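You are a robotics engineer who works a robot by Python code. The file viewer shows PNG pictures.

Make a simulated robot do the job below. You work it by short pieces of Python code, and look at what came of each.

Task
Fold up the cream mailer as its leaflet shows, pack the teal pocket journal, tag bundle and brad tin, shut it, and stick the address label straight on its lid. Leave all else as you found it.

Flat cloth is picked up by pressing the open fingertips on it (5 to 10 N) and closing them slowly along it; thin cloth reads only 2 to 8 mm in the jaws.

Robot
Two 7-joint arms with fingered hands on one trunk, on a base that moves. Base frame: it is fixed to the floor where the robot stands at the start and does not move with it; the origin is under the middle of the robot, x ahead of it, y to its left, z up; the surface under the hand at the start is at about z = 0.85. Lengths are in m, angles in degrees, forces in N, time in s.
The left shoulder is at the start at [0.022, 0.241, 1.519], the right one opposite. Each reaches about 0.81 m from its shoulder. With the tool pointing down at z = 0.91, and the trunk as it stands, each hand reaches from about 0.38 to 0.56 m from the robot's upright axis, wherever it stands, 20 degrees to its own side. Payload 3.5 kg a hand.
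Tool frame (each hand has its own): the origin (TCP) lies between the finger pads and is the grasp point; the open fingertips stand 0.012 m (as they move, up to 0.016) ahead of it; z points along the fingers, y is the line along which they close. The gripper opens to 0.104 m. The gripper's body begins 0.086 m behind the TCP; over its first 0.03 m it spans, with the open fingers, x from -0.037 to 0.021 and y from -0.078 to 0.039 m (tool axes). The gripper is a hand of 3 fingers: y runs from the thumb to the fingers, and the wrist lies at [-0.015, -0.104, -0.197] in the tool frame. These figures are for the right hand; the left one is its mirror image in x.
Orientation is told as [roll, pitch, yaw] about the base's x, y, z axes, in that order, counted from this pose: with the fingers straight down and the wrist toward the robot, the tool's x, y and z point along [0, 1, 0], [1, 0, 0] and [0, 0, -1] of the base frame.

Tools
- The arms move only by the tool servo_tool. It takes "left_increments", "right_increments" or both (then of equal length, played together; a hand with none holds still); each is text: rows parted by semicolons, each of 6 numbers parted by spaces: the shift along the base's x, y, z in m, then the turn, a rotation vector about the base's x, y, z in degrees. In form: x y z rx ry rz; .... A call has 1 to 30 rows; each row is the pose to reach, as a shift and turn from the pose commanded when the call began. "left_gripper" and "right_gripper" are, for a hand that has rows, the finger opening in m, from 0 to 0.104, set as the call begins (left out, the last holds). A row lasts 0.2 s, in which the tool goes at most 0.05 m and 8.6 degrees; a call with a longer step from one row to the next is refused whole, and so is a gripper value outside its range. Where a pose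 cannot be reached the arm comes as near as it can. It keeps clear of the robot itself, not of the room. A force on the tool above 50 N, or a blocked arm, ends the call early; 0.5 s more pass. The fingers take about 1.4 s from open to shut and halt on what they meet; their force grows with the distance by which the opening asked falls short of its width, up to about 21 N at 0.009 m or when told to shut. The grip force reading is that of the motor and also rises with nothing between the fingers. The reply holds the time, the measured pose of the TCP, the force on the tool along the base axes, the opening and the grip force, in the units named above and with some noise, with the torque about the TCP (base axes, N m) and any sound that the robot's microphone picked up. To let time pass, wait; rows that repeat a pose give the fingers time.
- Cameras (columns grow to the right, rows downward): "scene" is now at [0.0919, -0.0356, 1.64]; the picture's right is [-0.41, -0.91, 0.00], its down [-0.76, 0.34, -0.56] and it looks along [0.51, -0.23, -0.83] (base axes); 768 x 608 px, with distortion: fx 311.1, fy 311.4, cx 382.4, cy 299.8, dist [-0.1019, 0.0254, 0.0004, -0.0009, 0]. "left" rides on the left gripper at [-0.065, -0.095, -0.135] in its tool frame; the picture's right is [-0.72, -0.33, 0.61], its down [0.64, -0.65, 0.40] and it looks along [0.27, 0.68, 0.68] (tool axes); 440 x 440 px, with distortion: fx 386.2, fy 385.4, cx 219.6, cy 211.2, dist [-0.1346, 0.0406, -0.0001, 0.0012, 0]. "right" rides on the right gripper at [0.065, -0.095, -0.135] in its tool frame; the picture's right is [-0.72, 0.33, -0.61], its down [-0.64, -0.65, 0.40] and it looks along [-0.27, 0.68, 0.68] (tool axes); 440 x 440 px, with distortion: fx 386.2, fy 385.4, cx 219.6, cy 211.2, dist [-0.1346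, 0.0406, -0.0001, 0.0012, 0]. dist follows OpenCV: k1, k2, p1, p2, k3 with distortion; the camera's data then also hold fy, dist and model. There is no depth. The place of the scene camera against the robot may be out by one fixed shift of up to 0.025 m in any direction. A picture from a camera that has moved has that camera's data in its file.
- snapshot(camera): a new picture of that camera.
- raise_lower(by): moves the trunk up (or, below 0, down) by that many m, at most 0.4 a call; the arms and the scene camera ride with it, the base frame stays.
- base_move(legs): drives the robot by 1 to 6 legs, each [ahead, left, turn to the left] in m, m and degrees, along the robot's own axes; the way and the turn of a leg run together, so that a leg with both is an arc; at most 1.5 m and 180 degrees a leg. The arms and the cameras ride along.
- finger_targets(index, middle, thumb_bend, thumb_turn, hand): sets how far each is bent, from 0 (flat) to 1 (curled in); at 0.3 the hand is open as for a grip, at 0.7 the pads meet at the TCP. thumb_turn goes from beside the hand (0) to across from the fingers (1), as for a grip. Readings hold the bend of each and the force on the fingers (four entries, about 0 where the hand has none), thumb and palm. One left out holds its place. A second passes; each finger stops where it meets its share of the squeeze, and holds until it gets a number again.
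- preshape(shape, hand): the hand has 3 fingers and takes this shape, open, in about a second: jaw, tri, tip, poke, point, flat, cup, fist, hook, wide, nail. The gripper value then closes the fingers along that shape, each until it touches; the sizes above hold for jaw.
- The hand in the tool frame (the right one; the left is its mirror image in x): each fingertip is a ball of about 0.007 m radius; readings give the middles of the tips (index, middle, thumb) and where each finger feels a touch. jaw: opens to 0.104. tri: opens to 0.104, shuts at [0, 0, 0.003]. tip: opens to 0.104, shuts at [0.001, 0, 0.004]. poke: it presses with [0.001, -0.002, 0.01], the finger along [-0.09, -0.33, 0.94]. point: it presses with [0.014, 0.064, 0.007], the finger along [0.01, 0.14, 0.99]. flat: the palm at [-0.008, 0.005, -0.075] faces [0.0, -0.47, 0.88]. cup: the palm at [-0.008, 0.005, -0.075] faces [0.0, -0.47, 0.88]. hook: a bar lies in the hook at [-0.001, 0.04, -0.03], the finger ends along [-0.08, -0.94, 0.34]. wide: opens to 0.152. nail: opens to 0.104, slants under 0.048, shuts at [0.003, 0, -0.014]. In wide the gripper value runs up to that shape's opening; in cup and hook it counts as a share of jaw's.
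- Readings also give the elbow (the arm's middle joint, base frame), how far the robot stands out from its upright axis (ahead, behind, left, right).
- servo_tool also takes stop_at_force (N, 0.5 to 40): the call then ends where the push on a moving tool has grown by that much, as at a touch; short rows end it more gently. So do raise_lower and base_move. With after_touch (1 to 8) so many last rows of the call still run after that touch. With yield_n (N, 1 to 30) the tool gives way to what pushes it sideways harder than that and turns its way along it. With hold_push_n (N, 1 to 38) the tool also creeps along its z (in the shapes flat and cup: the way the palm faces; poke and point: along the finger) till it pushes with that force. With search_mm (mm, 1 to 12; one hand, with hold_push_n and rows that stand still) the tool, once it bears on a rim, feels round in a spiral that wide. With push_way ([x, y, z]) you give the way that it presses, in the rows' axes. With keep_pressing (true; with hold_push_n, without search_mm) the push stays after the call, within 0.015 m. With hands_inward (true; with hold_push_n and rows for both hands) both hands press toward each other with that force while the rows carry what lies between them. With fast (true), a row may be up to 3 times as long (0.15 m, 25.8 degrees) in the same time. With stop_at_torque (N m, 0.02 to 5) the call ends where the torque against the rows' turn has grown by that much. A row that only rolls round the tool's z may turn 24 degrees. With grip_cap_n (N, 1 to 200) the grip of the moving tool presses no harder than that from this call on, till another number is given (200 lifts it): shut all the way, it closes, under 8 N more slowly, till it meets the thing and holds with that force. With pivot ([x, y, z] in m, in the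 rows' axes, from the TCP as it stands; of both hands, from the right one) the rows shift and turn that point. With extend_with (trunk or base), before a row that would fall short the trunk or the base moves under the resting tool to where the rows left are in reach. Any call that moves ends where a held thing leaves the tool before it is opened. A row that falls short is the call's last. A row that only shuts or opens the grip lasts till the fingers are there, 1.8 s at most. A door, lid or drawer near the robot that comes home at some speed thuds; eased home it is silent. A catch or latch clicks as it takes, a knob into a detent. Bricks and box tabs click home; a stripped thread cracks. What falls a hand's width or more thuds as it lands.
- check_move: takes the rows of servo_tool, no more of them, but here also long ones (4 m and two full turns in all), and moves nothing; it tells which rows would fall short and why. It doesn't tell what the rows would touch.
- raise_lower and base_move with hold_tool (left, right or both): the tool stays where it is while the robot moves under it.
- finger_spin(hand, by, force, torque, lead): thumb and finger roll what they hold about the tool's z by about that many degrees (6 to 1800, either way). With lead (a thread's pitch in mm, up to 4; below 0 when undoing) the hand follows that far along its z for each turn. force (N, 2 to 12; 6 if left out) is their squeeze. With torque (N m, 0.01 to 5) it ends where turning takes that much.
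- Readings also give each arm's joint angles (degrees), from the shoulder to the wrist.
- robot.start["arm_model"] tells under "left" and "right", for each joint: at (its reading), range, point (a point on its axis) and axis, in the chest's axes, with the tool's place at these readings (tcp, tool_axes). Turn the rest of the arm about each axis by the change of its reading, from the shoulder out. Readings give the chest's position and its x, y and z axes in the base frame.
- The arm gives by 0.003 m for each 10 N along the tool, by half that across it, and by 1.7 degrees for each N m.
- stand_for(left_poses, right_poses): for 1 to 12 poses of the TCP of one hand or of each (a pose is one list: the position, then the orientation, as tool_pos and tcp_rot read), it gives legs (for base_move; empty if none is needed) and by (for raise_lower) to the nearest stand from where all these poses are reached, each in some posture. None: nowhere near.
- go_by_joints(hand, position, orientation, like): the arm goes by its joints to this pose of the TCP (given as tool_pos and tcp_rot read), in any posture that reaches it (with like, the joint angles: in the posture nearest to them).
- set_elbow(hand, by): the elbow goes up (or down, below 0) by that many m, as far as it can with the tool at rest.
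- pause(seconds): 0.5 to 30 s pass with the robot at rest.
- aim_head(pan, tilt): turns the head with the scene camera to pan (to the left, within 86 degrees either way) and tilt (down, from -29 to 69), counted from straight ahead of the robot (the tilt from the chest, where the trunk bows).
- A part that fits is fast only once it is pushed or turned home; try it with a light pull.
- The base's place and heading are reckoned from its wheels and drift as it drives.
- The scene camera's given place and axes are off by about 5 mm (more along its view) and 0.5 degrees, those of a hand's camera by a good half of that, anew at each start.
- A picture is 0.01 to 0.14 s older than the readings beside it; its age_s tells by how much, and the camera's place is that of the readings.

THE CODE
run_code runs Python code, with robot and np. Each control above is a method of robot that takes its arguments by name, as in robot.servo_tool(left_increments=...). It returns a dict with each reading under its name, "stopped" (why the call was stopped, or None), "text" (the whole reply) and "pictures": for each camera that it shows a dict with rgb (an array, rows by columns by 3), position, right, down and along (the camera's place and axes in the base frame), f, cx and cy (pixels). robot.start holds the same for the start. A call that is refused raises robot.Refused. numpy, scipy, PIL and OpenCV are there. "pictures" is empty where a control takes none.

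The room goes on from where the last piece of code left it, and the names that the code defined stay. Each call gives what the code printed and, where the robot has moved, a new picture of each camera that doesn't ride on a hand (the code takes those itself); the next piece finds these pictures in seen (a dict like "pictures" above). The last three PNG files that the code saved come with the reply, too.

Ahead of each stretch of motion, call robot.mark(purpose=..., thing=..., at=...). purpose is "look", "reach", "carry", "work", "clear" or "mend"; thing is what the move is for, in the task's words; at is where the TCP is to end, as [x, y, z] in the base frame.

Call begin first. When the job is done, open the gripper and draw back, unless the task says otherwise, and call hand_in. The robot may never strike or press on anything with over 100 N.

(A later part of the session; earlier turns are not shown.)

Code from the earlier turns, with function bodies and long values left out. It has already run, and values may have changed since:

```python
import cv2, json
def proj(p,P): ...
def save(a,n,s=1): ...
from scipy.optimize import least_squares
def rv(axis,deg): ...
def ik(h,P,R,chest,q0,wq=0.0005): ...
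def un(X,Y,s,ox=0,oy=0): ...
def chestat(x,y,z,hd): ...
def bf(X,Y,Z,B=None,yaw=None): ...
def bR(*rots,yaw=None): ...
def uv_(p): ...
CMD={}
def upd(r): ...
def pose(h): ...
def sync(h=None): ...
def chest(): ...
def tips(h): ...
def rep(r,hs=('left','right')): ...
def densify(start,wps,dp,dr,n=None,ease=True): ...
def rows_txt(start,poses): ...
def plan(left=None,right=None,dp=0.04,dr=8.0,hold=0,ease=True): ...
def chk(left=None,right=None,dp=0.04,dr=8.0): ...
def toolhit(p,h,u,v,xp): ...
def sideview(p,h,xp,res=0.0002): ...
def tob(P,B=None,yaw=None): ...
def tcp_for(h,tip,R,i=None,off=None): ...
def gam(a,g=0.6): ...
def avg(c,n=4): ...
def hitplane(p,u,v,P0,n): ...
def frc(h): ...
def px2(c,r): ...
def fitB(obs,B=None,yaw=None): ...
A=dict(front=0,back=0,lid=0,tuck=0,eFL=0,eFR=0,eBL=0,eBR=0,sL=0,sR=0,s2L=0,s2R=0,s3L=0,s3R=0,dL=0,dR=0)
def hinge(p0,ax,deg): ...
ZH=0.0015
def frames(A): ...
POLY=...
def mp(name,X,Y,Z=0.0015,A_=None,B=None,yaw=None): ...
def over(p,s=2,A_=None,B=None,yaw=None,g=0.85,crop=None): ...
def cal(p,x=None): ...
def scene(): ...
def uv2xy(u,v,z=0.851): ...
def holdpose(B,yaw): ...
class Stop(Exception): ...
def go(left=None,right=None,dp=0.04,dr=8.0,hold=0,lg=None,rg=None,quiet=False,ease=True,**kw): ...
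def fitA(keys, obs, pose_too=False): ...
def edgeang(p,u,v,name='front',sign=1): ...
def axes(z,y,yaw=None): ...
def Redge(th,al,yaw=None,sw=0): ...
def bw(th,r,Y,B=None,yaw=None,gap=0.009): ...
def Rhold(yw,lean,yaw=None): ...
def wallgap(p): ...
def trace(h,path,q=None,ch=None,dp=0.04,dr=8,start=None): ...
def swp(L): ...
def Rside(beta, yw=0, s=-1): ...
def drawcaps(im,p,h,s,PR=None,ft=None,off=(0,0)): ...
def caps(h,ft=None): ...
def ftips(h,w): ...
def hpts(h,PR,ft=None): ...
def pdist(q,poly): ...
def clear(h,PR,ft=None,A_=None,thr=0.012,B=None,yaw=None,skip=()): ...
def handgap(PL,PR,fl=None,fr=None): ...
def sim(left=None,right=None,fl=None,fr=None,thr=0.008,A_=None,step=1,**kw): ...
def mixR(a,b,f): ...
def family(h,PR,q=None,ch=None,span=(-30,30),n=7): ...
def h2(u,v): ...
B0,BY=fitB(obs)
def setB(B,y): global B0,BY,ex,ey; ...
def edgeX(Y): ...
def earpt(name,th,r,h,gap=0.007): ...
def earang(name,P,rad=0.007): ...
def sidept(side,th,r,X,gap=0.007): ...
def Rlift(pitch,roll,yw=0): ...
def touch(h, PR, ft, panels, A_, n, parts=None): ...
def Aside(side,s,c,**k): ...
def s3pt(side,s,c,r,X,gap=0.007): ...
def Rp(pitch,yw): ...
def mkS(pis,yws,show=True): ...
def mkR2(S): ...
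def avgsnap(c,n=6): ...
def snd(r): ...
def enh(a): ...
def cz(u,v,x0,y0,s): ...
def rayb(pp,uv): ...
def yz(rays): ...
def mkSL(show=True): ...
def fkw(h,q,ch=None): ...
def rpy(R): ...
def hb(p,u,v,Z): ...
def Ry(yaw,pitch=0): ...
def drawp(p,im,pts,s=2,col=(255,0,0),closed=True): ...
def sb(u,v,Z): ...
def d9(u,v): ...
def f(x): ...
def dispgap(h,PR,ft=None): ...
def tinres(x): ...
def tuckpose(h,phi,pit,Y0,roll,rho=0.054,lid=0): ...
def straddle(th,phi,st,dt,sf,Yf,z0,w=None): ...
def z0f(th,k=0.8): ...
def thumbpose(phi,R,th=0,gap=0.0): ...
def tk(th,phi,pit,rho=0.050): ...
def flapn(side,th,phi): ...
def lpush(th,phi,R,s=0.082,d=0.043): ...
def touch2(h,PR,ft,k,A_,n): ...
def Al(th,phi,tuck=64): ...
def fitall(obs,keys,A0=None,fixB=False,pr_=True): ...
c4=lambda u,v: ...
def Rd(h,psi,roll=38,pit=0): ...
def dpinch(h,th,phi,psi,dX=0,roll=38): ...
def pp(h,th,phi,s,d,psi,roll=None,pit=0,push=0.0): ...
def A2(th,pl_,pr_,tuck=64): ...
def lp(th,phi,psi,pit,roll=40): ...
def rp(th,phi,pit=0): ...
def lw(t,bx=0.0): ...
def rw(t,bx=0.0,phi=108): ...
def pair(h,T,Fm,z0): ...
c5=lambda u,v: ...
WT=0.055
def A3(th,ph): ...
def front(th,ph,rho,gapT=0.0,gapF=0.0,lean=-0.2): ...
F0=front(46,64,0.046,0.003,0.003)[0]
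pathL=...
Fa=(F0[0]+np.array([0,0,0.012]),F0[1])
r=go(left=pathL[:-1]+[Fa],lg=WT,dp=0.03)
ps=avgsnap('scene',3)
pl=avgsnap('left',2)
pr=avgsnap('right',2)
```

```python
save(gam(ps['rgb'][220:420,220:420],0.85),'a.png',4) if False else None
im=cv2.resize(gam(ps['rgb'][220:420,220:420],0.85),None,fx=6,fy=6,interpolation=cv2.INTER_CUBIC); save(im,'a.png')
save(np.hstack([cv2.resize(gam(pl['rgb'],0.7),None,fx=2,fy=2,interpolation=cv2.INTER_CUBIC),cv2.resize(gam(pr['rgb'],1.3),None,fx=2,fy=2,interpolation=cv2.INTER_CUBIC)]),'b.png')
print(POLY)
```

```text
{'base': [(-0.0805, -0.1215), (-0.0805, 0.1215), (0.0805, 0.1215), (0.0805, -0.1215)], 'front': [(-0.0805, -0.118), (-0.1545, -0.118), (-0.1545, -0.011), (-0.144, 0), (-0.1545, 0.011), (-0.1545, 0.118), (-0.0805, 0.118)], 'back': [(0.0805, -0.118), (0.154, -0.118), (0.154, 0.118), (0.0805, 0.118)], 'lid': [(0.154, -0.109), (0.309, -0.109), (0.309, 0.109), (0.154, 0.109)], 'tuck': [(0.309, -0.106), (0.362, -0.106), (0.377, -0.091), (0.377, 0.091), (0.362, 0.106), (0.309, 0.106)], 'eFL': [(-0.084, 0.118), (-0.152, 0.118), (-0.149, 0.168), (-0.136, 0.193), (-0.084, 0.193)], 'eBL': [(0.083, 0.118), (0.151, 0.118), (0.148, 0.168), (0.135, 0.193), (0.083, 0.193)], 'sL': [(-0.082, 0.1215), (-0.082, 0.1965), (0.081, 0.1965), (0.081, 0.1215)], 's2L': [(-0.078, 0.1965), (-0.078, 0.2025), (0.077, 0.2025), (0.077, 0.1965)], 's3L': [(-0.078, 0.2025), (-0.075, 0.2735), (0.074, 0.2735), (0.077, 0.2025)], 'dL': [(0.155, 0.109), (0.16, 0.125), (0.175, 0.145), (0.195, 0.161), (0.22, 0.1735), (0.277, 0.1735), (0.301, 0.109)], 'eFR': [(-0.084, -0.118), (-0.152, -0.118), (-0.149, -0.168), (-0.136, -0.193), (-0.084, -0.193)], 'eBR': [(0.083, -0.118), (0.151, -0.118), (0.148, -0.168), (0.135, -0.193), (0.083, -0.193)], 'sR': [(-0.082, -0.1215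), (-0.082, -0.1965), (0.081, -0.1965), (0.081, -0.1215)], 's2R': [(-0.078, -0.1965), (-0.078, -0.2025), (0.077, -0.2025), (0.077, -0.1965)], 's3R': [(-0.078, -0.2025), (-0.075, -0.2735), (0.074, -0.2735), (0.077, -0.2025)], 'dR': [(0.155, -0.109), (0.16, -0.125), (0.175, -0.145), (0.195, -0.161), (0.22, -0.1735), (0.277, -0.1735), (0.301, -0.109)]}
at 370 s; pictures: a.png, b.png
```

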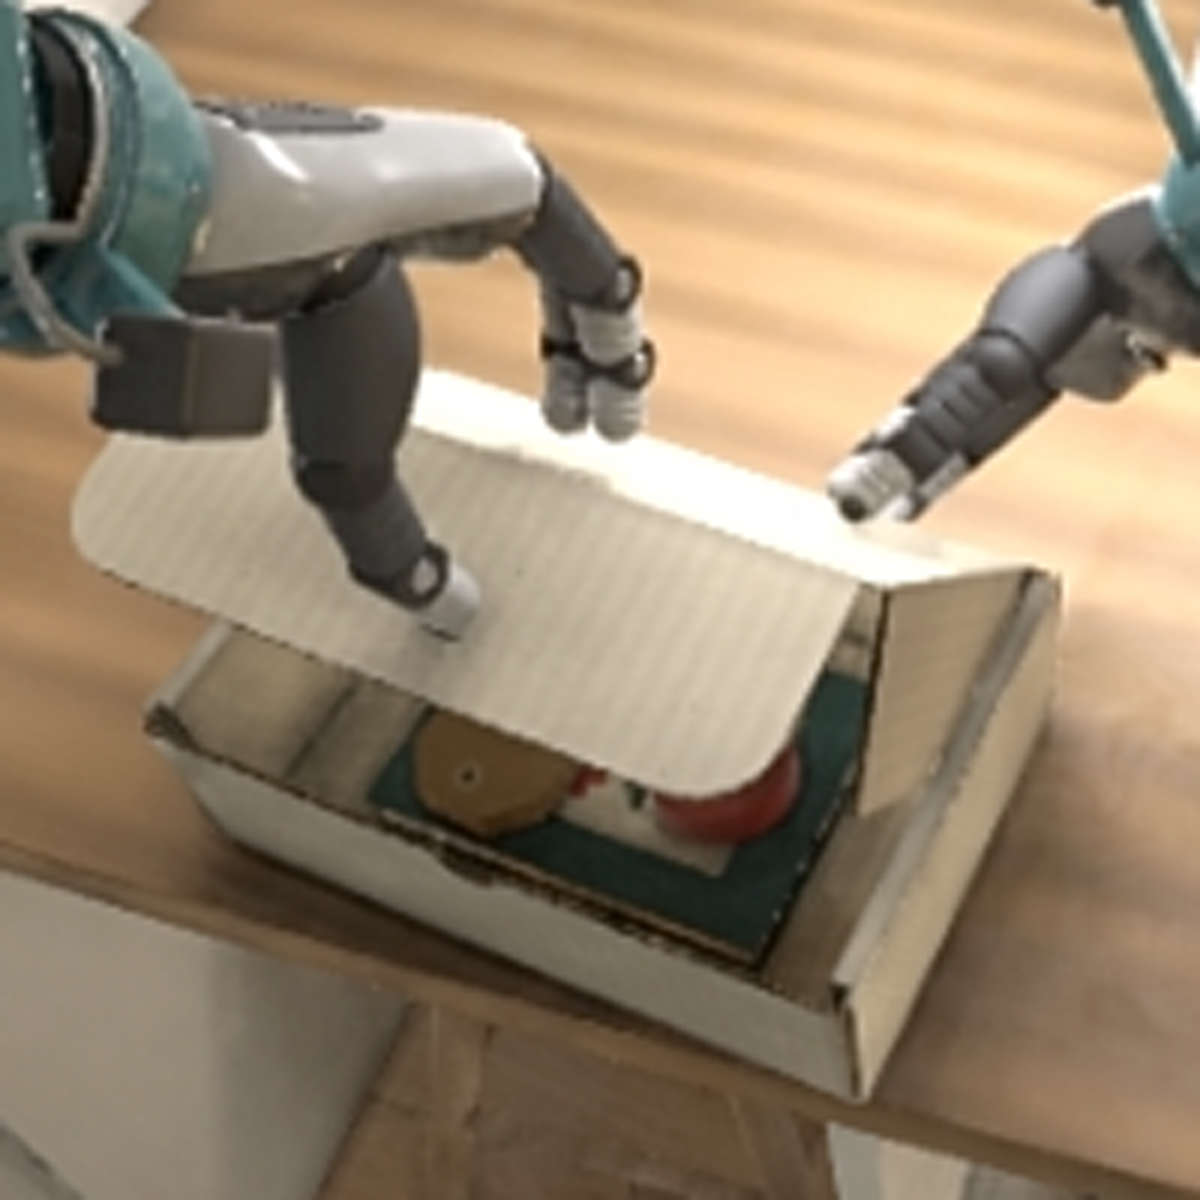

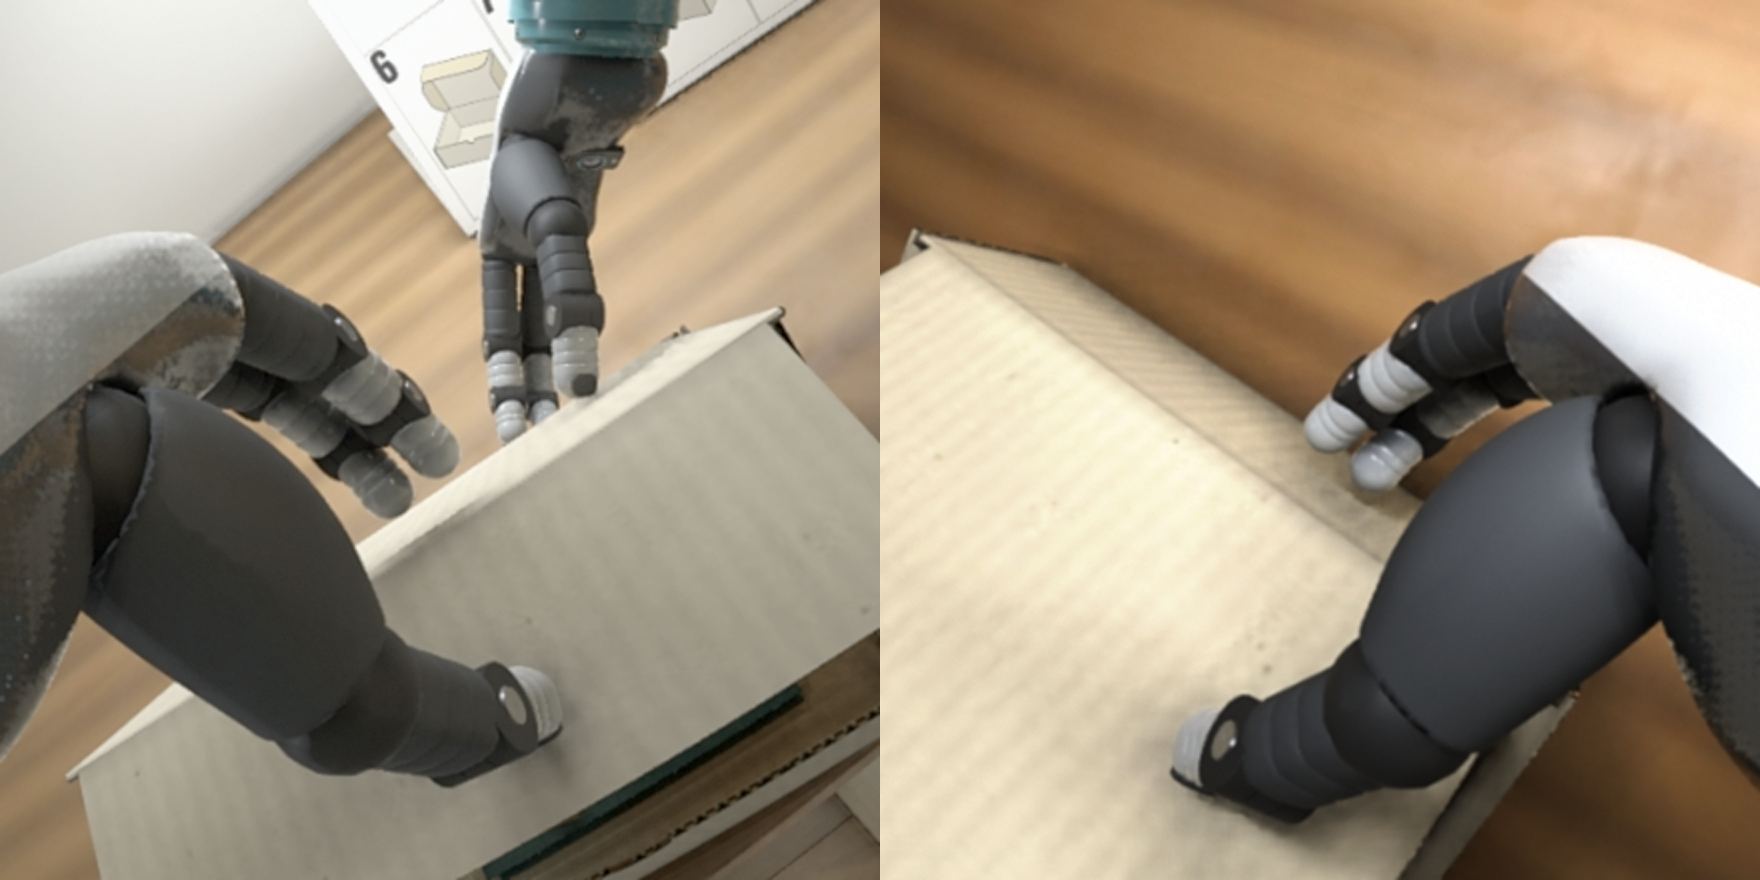

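```python
c6=lambda u,v: cz(u,v,220,220,6)
obs=[(ps,('base',-0.0815,-0.1225,0.0),c6(862,1100)),(ps,('front',-0.1545,0.118,0),c6(149,728)),(ps,('sR',0.081,-0.1965,-0.0015),c6(1058,577)),
(ps,('lid',0.309,-0.109,0),c6(888,592)),(ps,('front',-0.144,0,0),c6(478,882)),(ps,('base',-0.0815,0.1225,0),c6(225,832)),(ps,('front',-0.1545,-0.118,0),c6(840,1012)),
(pl,('lid',0.309,-0.109,0),h2(784,311)),(pl,('lid',0.309,0.109,0),h2(67,778)),
(pr,('base',0.0815,0.1225,0),h2(1068,263)),(pr,('sL',0.081,0.1965,-0.0015),h2(918,230))]
B,yw,A_=fitall(obs,['lid','front'])
# tuck angle from its free edge (line fit)
def tuckfit(edge,A_,B,yw):
    def f(x):
        A2={**A_,'tuck':x[0]}; out=[]
        for p,uv in edge:
            L=proj(p,np.array([mp('tuck',0.377,Y,0.0,A2,B,yw) for Y in np.linspace(-0.09,0.09,181)]))
            out.append(np.linalg.norm(L-np.array(uv),axis=1).min())
        return out
    s=least_squares(f,[A_['tuck']],diff_step=0.01); return s.x[0],np.round(s.fun,1)
print(tuckfit([(ps,c6(200,612)),(ps,c6(400,688)),(ps,c6(600,772)),(pl,h2(500,855)),(pl,h2(700,738))],A_,B,yw))
print(tob(tips('right'),B,yw).round(4)); print(tob(tips('left'),B,yw).round(4))
```

```text
fit [ 6.50400e-01 -3.30000e-03 -2.83506e+01  4.21523e+01  8.81041e+01] shift [-0.0072  0.0021  0.    ] res [ 0.6  2.6 -0.6 -0.9  2.8  0.1  0.2 -1.9 -0.4 -0.7 -1.9  0.2 -0.7  0.4
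  0.6  0.4  2.9 -1.5 -1.4 -0.4 -4.2 -1.5]
(np.float64(49.17327390419184), array([3.8, 3.2, 4. , 1.7, 3.2]))
[[ 0.0988 -0.0351  0.0606]
 [ 0.094  -0.0493  0.0513]
 [ 0.048  -0.0685  0.1272]]
[[-0.0005 -0.0231  0.1902]
 [-0.0018 -0.0066  0.1869]
 [-0.0711 -0.0164  0.1908]]
at 370 s; pictures: none, as the robot has not moved
```

```python
for ph in (45,50,55,60):
    A2={**A_,'tuck':ph}
    print(ph,[np.round(np.linalg.norm(proj(p,np.array([mp('tuck',0.377,Y,0.0,A2,B,yw) for Y in np.linspace(-0.09,0.09,181)]))-np.array(uv),axis=1).min(),1) for p,uv in [(ps,c6(200,612)),(ps,c6(400,688)),(ps,c6(600,772)),(pl,h2(500,855)),(pl,h2(700,738))]])
A2={**A_,'tuck':50}
save(over(ps,5,A2,B,yw,crop=(220,250,420,420)),'a.png')
save(np.hstack([over(pl,2,A2,B,yw),over(pr,2,A2,B,yw)]),'b.png')
```

```text
45 [np.float64(5.4), np.float64(4.9), np.float64(5.7), np.float64(2.4), np.float64(1.1)]
50 [np.float64(3.5), np.float64(2.9), np.float64(3.7), np.float64(2.5), np.float64(3.9)]
55 [np.float64(2.0), np.float64(1.3), np.float64(2.0), np.float64(5.2), np.float64(6.8)]
60 [np.float64(0.8), np.float64(0.1), np.float64(0.7), np.float64(6.4), np.float64(8.0)]
at 370 s; pictures: a.png, b.png
```

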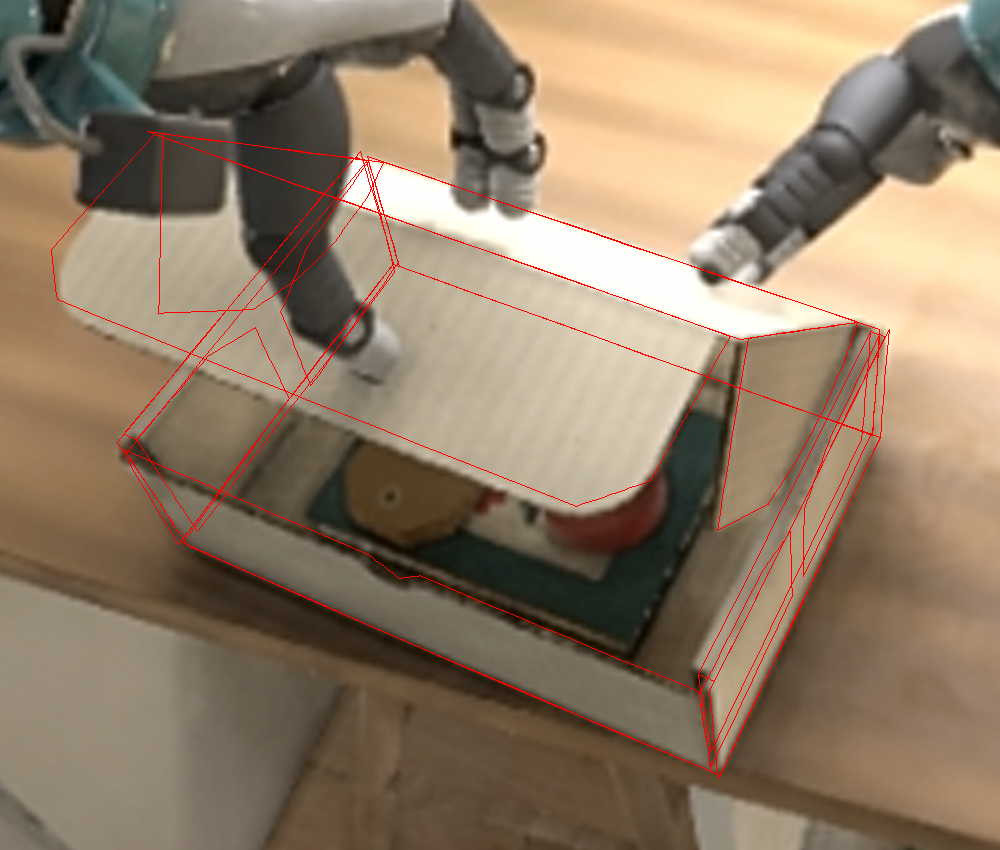

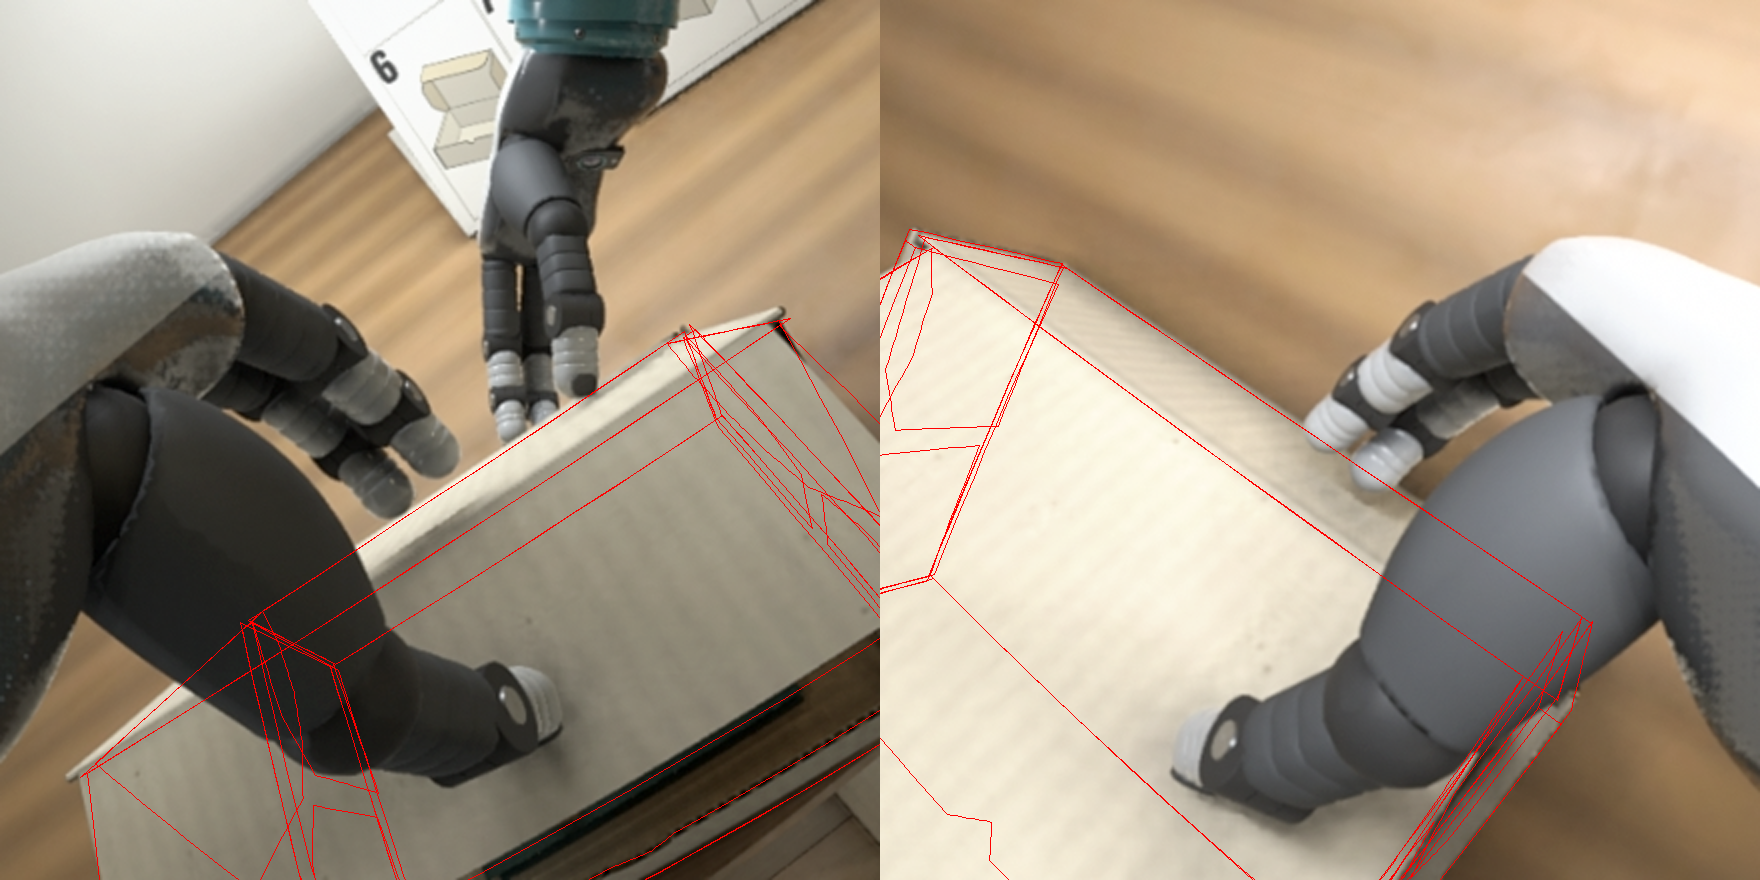

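```python
setB(B,yw); A.update(A_); A['tuck']=58
EX=rv([0,0,1],BY)@np.array([1.,0,0]); EY=rv([0,0,1],BY)@np.array([0,1.,0]); EZ=np.array([0,0,1.])
YT=-0.02
def fr(th,ph,rho,dX=0,dZ=0):
    (P,R),s=front(th,ph,rho); return (P+EX*dX+EZ*dZ,R)
S1=[(44,64,.046,0,0),(48,80,.044,0.001,-0.001),(53,95,.043,0.005,-0.001),(58,103,.043,0.008,-0.001)]
p1=[fr(*s) for s in S1]
for s,p in zip(S1,p1):
    print(s,tob(p[0]).round(4),np.round(rpy(p[1]),1),front(*s[:3])[1],clear('left',fr(*s[:3]),ftips('left',WT),A3(*s[:2]),0.005),handgap(p,CMD['right'],ftips('left',WT),None))
```

```text
(44, 64, 0.046, 0, 0) [-0.0378 -0.0193  0.1807] [-11.3   4.9 -28.4] 0.13 {'lid': ('f1', -3), 'tuck': ('t2', -1)} ('f0', 't2', 68)
(48, 80, 0.044, 0.001, -0.001) [-0.0385 -0.0193  0.1632] [-11.3  -4.1 -28.4] 0.1225 {'lid': ('f1', -2), 'tuck': ('t2', -1)} ('f0', 't2', 61)
(53, 95, 0.043, 0.005, -0.001) [-0.0341 -0.0193  0.1455] [-11.5 -11.1 -28.4] 0.11299999999999999 {'lid': ('f1', -2), 'tuck': ('t2', -1)} ('f0', 't2', 53)
(58, 103, 0.043, 0.008, -0.001) [-0.0318 -0.0193  0.1315] [-11.8 -16.3 -28.4] 0.107 {'lid': ('f1', -2), 'tuck': ('t2', -1)} ('f0', 't2', 48)
at 370 s; pictures: none, as the robot has not moved
```

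```python
trace('left',p1)
robot.mark(purpose='work',thing="cream mailer's tuck flap and lid",at=list(p1[-1][0]))
r=go(left=p1,dp=0.009,dr=4,hold=1)
rep(r,('right',))
def look3():
    global ps,pl,pr
    ps=avgsnap('scene',3); pl=avgsnap('left',2); pr=avgsnap('right',2)
    save(cv2.resize(gam(ps['rgb'][220:420,220:420],0.85),None,fx=6,fy=6,interpolation=cv2.INTER_CUBIC),'a.png')
    save(np.hstack([cv2.resize(gam(pl['rgb'],0.7),None,fx=2,fy=2,interpolation=cv2.INTER_CUBIC),cv2.resize(gam(pr['rgb'],1.2),None,fx=2,fy=2,interpolation=cv2.INTER_CUBIC)]),'b.png')
look3()
print(tob(tips('left')).round(4)); print(tob(tips('right')).round(4))
```

```text
0 [ 82.  49. -89. 121.  59. -59.  59.] err 0.000 0 elb [0.47 0.35 1.25] wr [0.56 0.09 1.23] wall 0.155 0.370
1 [ 75.  53. -89. 126.  42. -53.  65.] err 0.000 0 elb [0.45 0.37 1.23] wr [0.53 0.1  1.2 ] wall 0.148 0.359
2 [ 68.  54. -88. 126.  27. -48.  70.] err 0.000 0 elb [0.43 0.37 1.21] wr [0.51 0.11 1.16] wall 0.147 0.342
3 [ 61.  55. -87. 126.  15. -44.  74.] err 0.000 0 elb [0.42 0.38 1.19] wr [0.5  0.12 1.14] wall 0.148 0.328
   left_touch [None, [0.0151, 0.0316, 0.0116], [0.0011, -0.0323, 0.008]]
   right_touch [None, [-0.0149, 0.0461, 0.012], None]
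t 373.0 left [0.614, -0.0033, 0.9851] [-11.7, -15.9, -28.3] F [-2.9, 1.0, 3.1] T [0.03, 0.04, 0.01] w 0.0538 ff [0.1, 1.4, 0.0, 0.1, 3.7, 0.1]
     q [61.8, 55.0, -87.4, 125.8, 15.8, -44.2, 74.3] elb [0.4253, 0.3778, 1.1907] wall 0.15
   left_touch [None, [0.0151, 0.0316, 0.0116], [0.0011, -0.0323, 0.008]]
   right_touch [None, [-0.0149, 0.0461, 0.012], None]
t 373.0 right [0.6897, -0.0878, 0.944] [53.4, 50.3, 0.2] F [1.2, -0.9, 0.3] T [-0.02, -0.08, -0.01] w 0.078 ff [0.0, 0.8, 0.1, 0.0, 0.0, 0.1]
     q [63.3, 9.7, -67.7, 46.5, 95.7, -63.7, 54.4] elb [0.4554, -0.3634, 1.151] 
[[-0.0014 -0.0236  0.1399]
 [ 0.0014 -0.0075  0.1375]
 [-0.0665 -0.0182  0.1209]]
[[ 0.0988 -0.0352  0.0605]
 [ 0.094  -0.0494  0.0511]
 [ 0.0467 -0.0688  0.1274]]
at 373 s; pictures: scene, a.png, b.png
```

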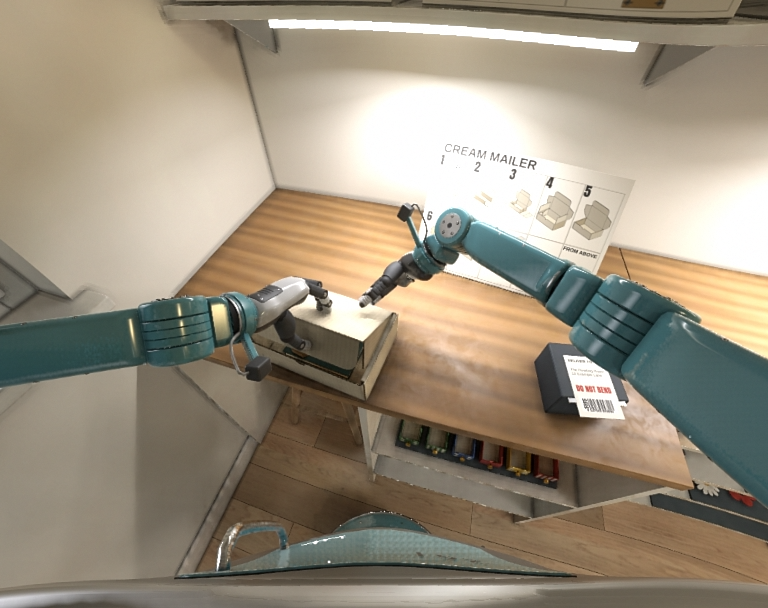

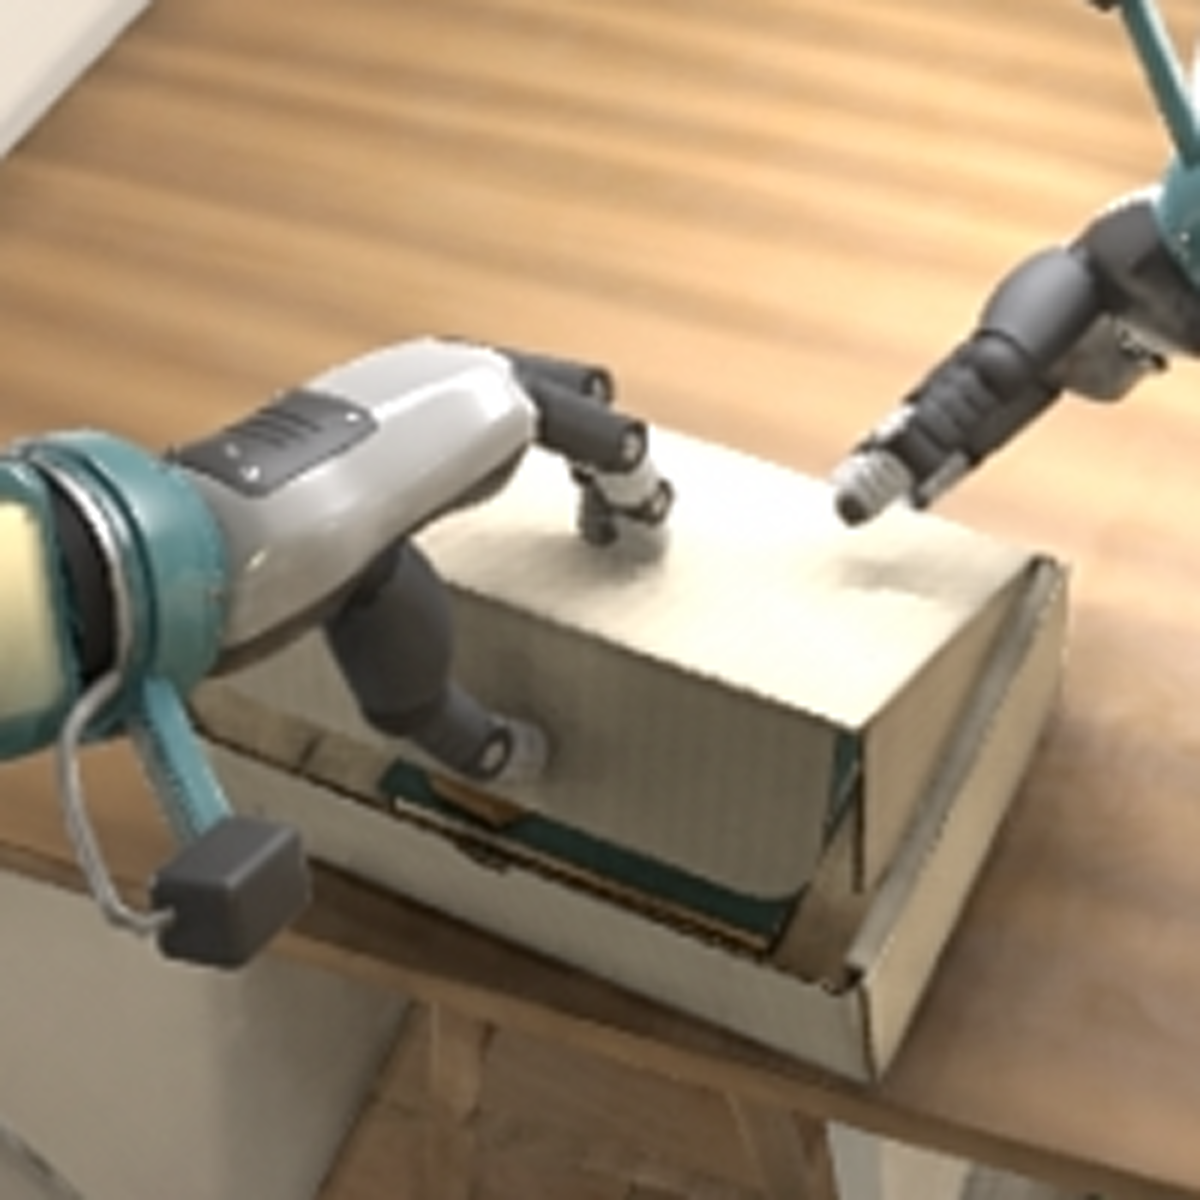

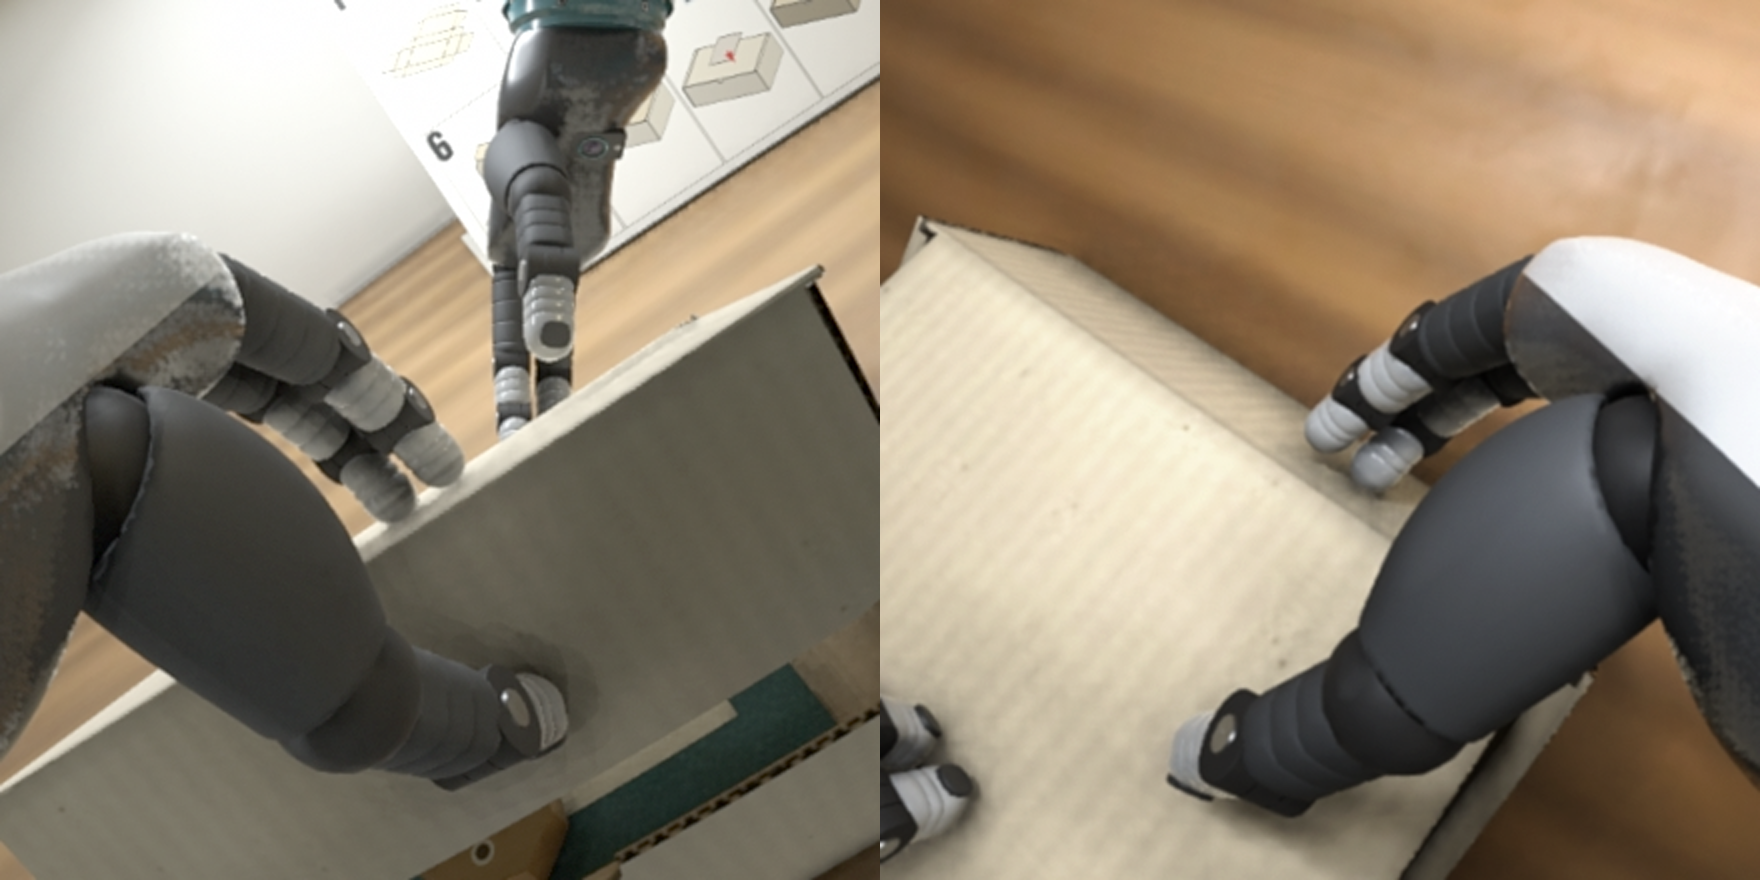

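```python
obs=[(ps,('base',-0.0815,-0.1225,0.0),c6(876,1082)),(ps,('sR',0.081,-0.1965,-0.0015),c6(1066,566)),
(ps,('lid',0.309,-0.109,0),c6(862,728)),(ps,('front',-0.144,0,0),c6(488,870)),(ps,('front',-0.1545,-0.118,0),c6(852,992)),
(pl,('lid',0.309,-0.109,0),h2(822,268)),(pl,('front',-0.1545,-0.011,0),h2(618,856)),
(pr,('base',0.0815,0.1225,0),h2(1075,256)),(pr,('sL',0.081,0.1965,-0.0015),h2(921,217))]
B,yw,A_=fitall(obs,['lid','front'])
edge=[(ps,c6(300,718)),(ps,c6(560,826)),(ps,c6(700,884)),(pl,h2(420,873)),(pl,h2(600,775)),(pl,h2(780,668))]
for ph in (95,98,101,104,107,110):
    A2={**A_,'tuck':ph}
    print(ph,[float(np.round(np.linalg.norm(proj(p,np.array([mp('tuck',0.377,Y,0.0,A2,B,yw) for Y in np.linspace(-0.09,0.09,361)]))-np.array(uv),axis=1).min(),1)) for p,uv in edge], tob(mp('tuck',0.377,0,0,A2,B,yw),B,yw).round(4), 'thumb gap',clear('left',pose('left'),None,A2,0.02,B,yw).get('tuck'))
print(tob(mp('front',-0.1545,0,0.003,A_,B,yw),B,yw))
A2={**A_,'tuck':102}
save(over(ps,5,A2,B,yw,crop=(220,250,420,420)),'a.png')
save(np.hstack([over(pl,2,A2,B,yw),over(pr,2,A2,B,yw)]),'b.png')
```

```text
fit [ 6.53400e-01 -7.20000e-03 -2.81636e+01  5.75850e+01  9.02247e+01] shift [ 0.0045 -0.002   0.    ] res [ 0.5  3.7  3.3  0.3  0.3 -0.6  1.2 -1.5  0.6  0.2  0.3  0.1  0.1  0.8
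 -1.5 -1.4 -3.  -1.9]
95 [2.8, 2.6, 2.4, 15.6, 16.8, 18.2] [-0.083   0.      0.0984] thumb gap ('t2', -8)
98 [1.4, 1.2, 1.0, 10.8, 11.8, 13.1] [-0.0798 -0.      0.0968] thumb gap ('t2', -6)
101 [0.1, 0.2, 0.5, 5.9, 6.6, 7.7] [-0.0766 -0.      0.0953] thumb gap ('t2', -3)
104 [1.4, 1.8, 2.1, 0.9, 1.3, 2.2] [-0.0733  0.      0.094 ] thumb gap ('t2', -1)
107 [2.9, 3.3, 3.7, 4.5, 4.3, 3.5] [-0.0699 -0.      0.0929] thumb gap ('t2', 1)
110 [4.5, 5.0, 5.4, 9.9, 9.9, 9.3] [-0.0664  0.      0.092 ] thumb gap ('t2', 3)
[-7.87098398e-02  3.16994328e-18  7.54935492e-02]
at 373 s; pictures: a.png, b.png
```

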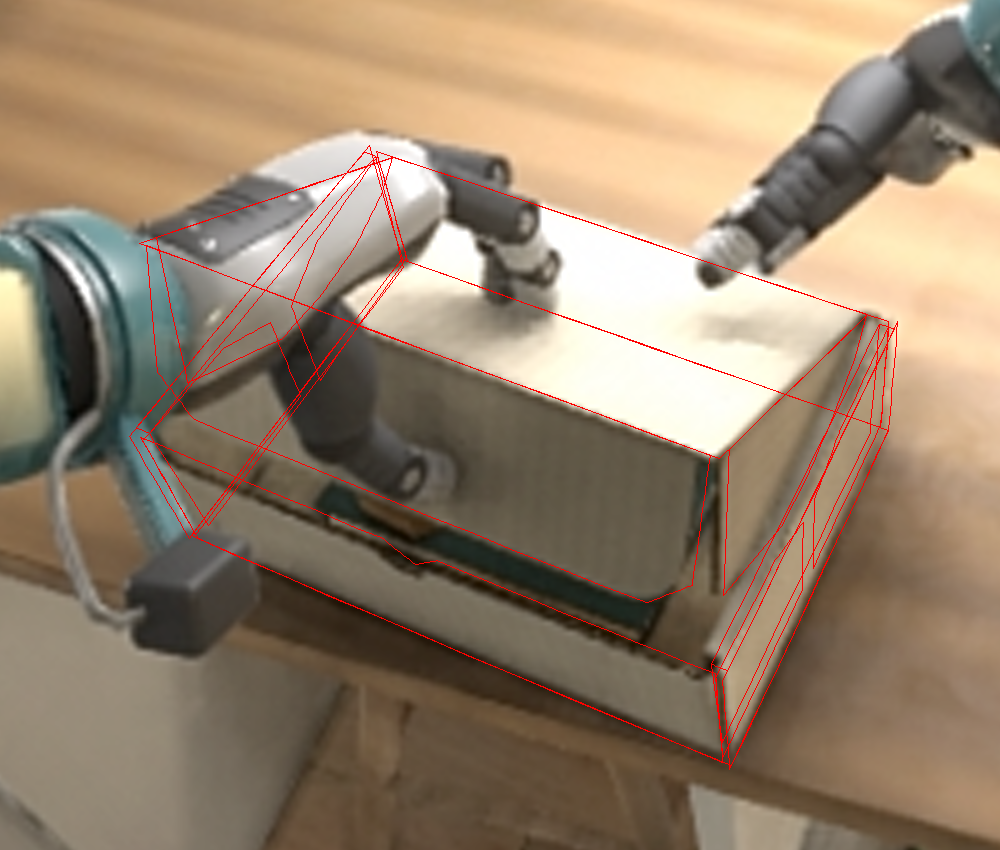

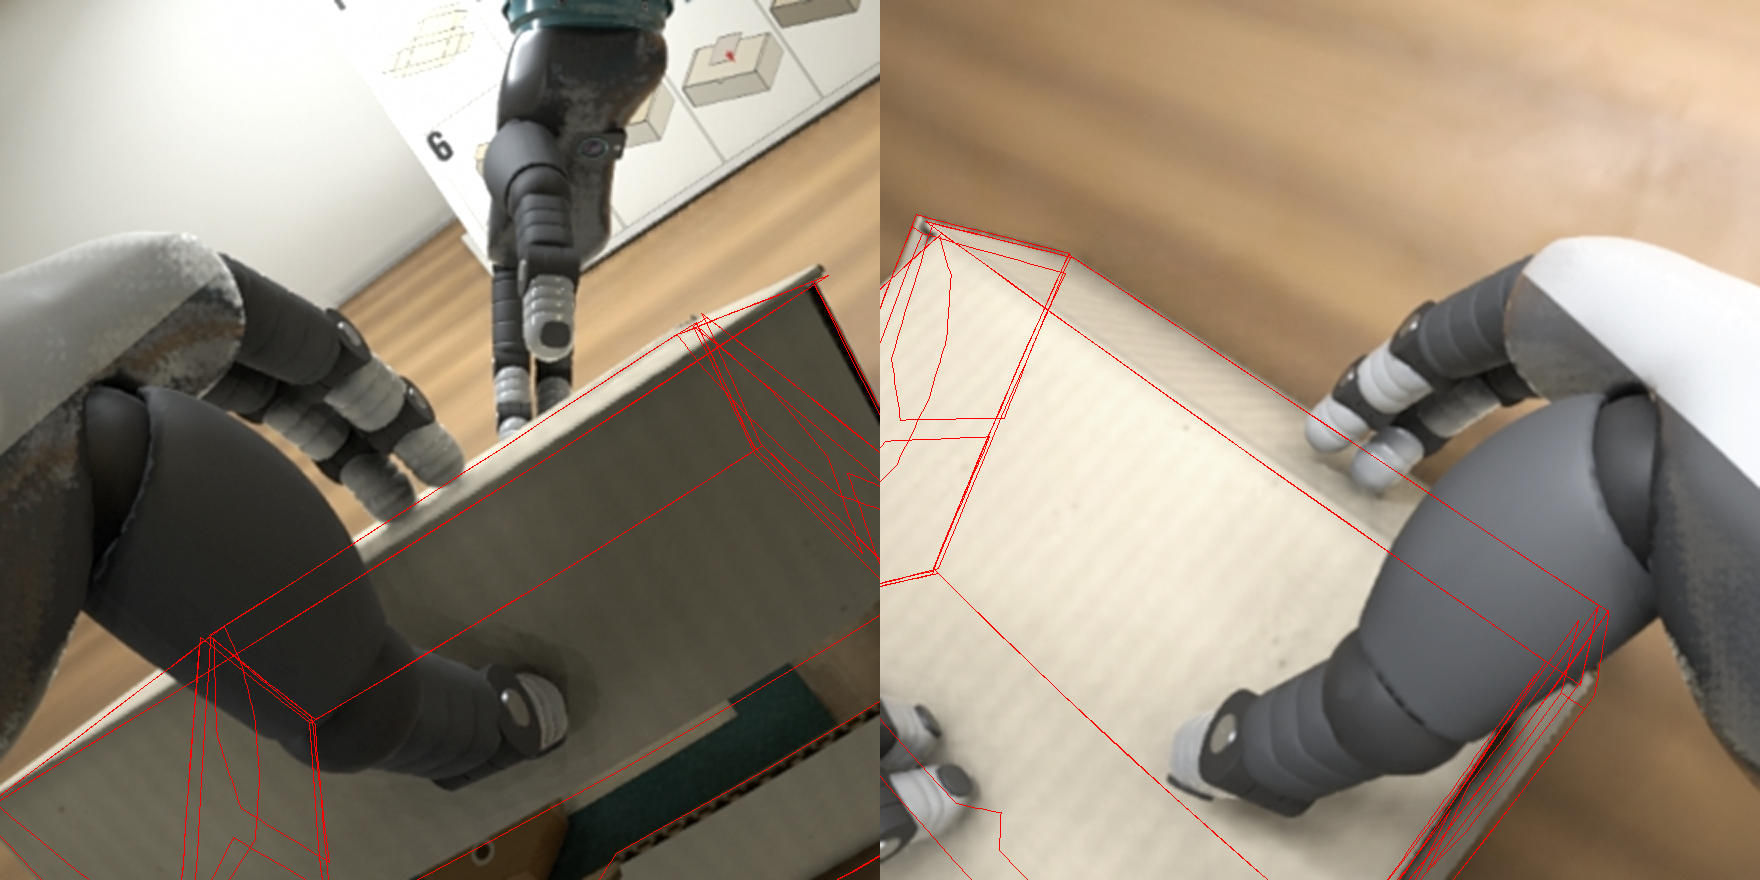

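```python
setB(B,yw); A.update(A_); A['tuck']=104.5
EX=rv([0,0,1],BY)@np.array([1.,0,0]); EY=rv([0,0,1],BY)@np.array([0,1.,0])
HP=mp('lid',0.154,0,ZH); print(tob(HP))
def about(PR,d,C=None):
    Rr=rv(EY,-d); C=HP if C is None else C; return (C+Rr@(PR[0]-C),Rr@PR[1])
p2=[about(CMD['left'],d) for d in (4,8,11)]
for d,p in zip((4,8,11),p2):
    A2={**A,'lid':A['lid']+d}
    print(d,tob(p[0]).round(4),np.round(rpy(p[1]),1),clear('left',p,None,A2,0.02),tob(mp('tuck',0.377,0,0,A2)).round(4),handgap(p,CMD['right'],None,None))
trace('left',p2)
```

```text
[ 8.05000000e-02 -8.06903008e-18  7.50000000e-02]
4 [-0.04   -0.0172  0.1232] [-11.8 -20.3 -28.4] {'lid': ('f1', -3), 'tuck': ('t2', -2)} [-0.0736 -0.      0.0831] ('f0', 't2', 52)
8 [-0.0431 -0.0172  0.1146] [-11.7 -24.3 -28.4] {'front': ('t2', 13), 'lid': ('f1', -3), 'tuck': ('t2', -2)} [-0.0738  0.      0.0723] ('f0', 't2', 55)
11 [-0.045  -0.0172  0.1081] [-11.7 -27.3 -28.4] {'front': ('t2', 4), 'lid': ('f1', -3), 'tuck': ('t2', -2)} [-0.0735  0.      0.0643] ('f0', 't2', 57)
0 [ 55.  56. -85. 126.   5. -41.  78.] err 0.000 0 elb [0.41 0.38 1.18] wr [0.49 0.12 1.12] wall 0.149 0.320
1 [ 49.  56. -83. 125.  -6. -39.  83.] err 0.000 0 elb [0.39 0.39 1.16] wr [0.48 0.13 1.1 ] wall 0.151 0.313
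2 [ 44.  57. -81. 124. -14. -37.  87.] err 0.000 0 elb [0.38 0.39 1.15] wr [0.47 0.13 1.08] wall 0.154 0.308
at 373 s; pictures: none, as the robot has not moved
```

```python
p2=[about(CMD['left'],d) for d in (3.5,7,10.5)]
robot.mark(purpose='work',thing="cream mailer's tuck flap and lid",at=list(p2[-1][0]))
r=go(left=p2,dp=0.006,dr=3,stop_at_force=5)
rep(r,('right',))
look3()
print(tob(tips('left')).round(4)); print(tob(tips('right')).round(4))
```

```text
left_touch [None, [0.0141, 0.0312, 0.0113], [0.0008, -0.0331, 0.0077]]
   right_touch [None, [-0.0146, 0.0454, 0.0118], None]
t 374.5 left [0.6073, -0.0001, 0.9614] [-11.7, -26.4, -28.3] F [-1.8, 1.2, 1.5] T [0.03, 0.03, -0.01] w 0.0549 ff [0.0, 1.3, 0.0, 0.0, 3.0, 0.0]
     q [46.6, 56.7, -82.8, 124.4, -13.0, -37.2, 86.9] elb [0.3909, 0.3875, 1.1592] wall 0.15
   left_touch [None, [0.0141, 0.0312, 0.0113], [0.0008, -0.0331, 0.0077]]
   right_touch [None, [-0.0146, 0.0454, 0.0118], None]
t 374.5 right [0.69, -0.0878, 0.9438] [53.4, 50.2, 0.2] F [1.6, -1.8, -0.6] T [-0.02, -0.06, -0.03] w 0.0776 ff [0.2, 1.8, 0.0, 0.0, 0.1, 0.0]
     q [63.2, 9.6, -67.7, 46.1, 95.8, -63.6, 54.1] elb [0.4514, -0.3636, 1.152] 
[[-0.0147 -0.0223  0.1223]
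 [-0.0117 -0.0058  0.1198]
 [-0.0761 -0.0172  0.0909]]
[[ 0.0945 -0.0333  0.0603]
 [ 0.0897 -0.0475  0.051 ]
 [ 0.0422 -0.0668  0.1272]]
at 375 s; pictures: scene, a.png, b.png
```

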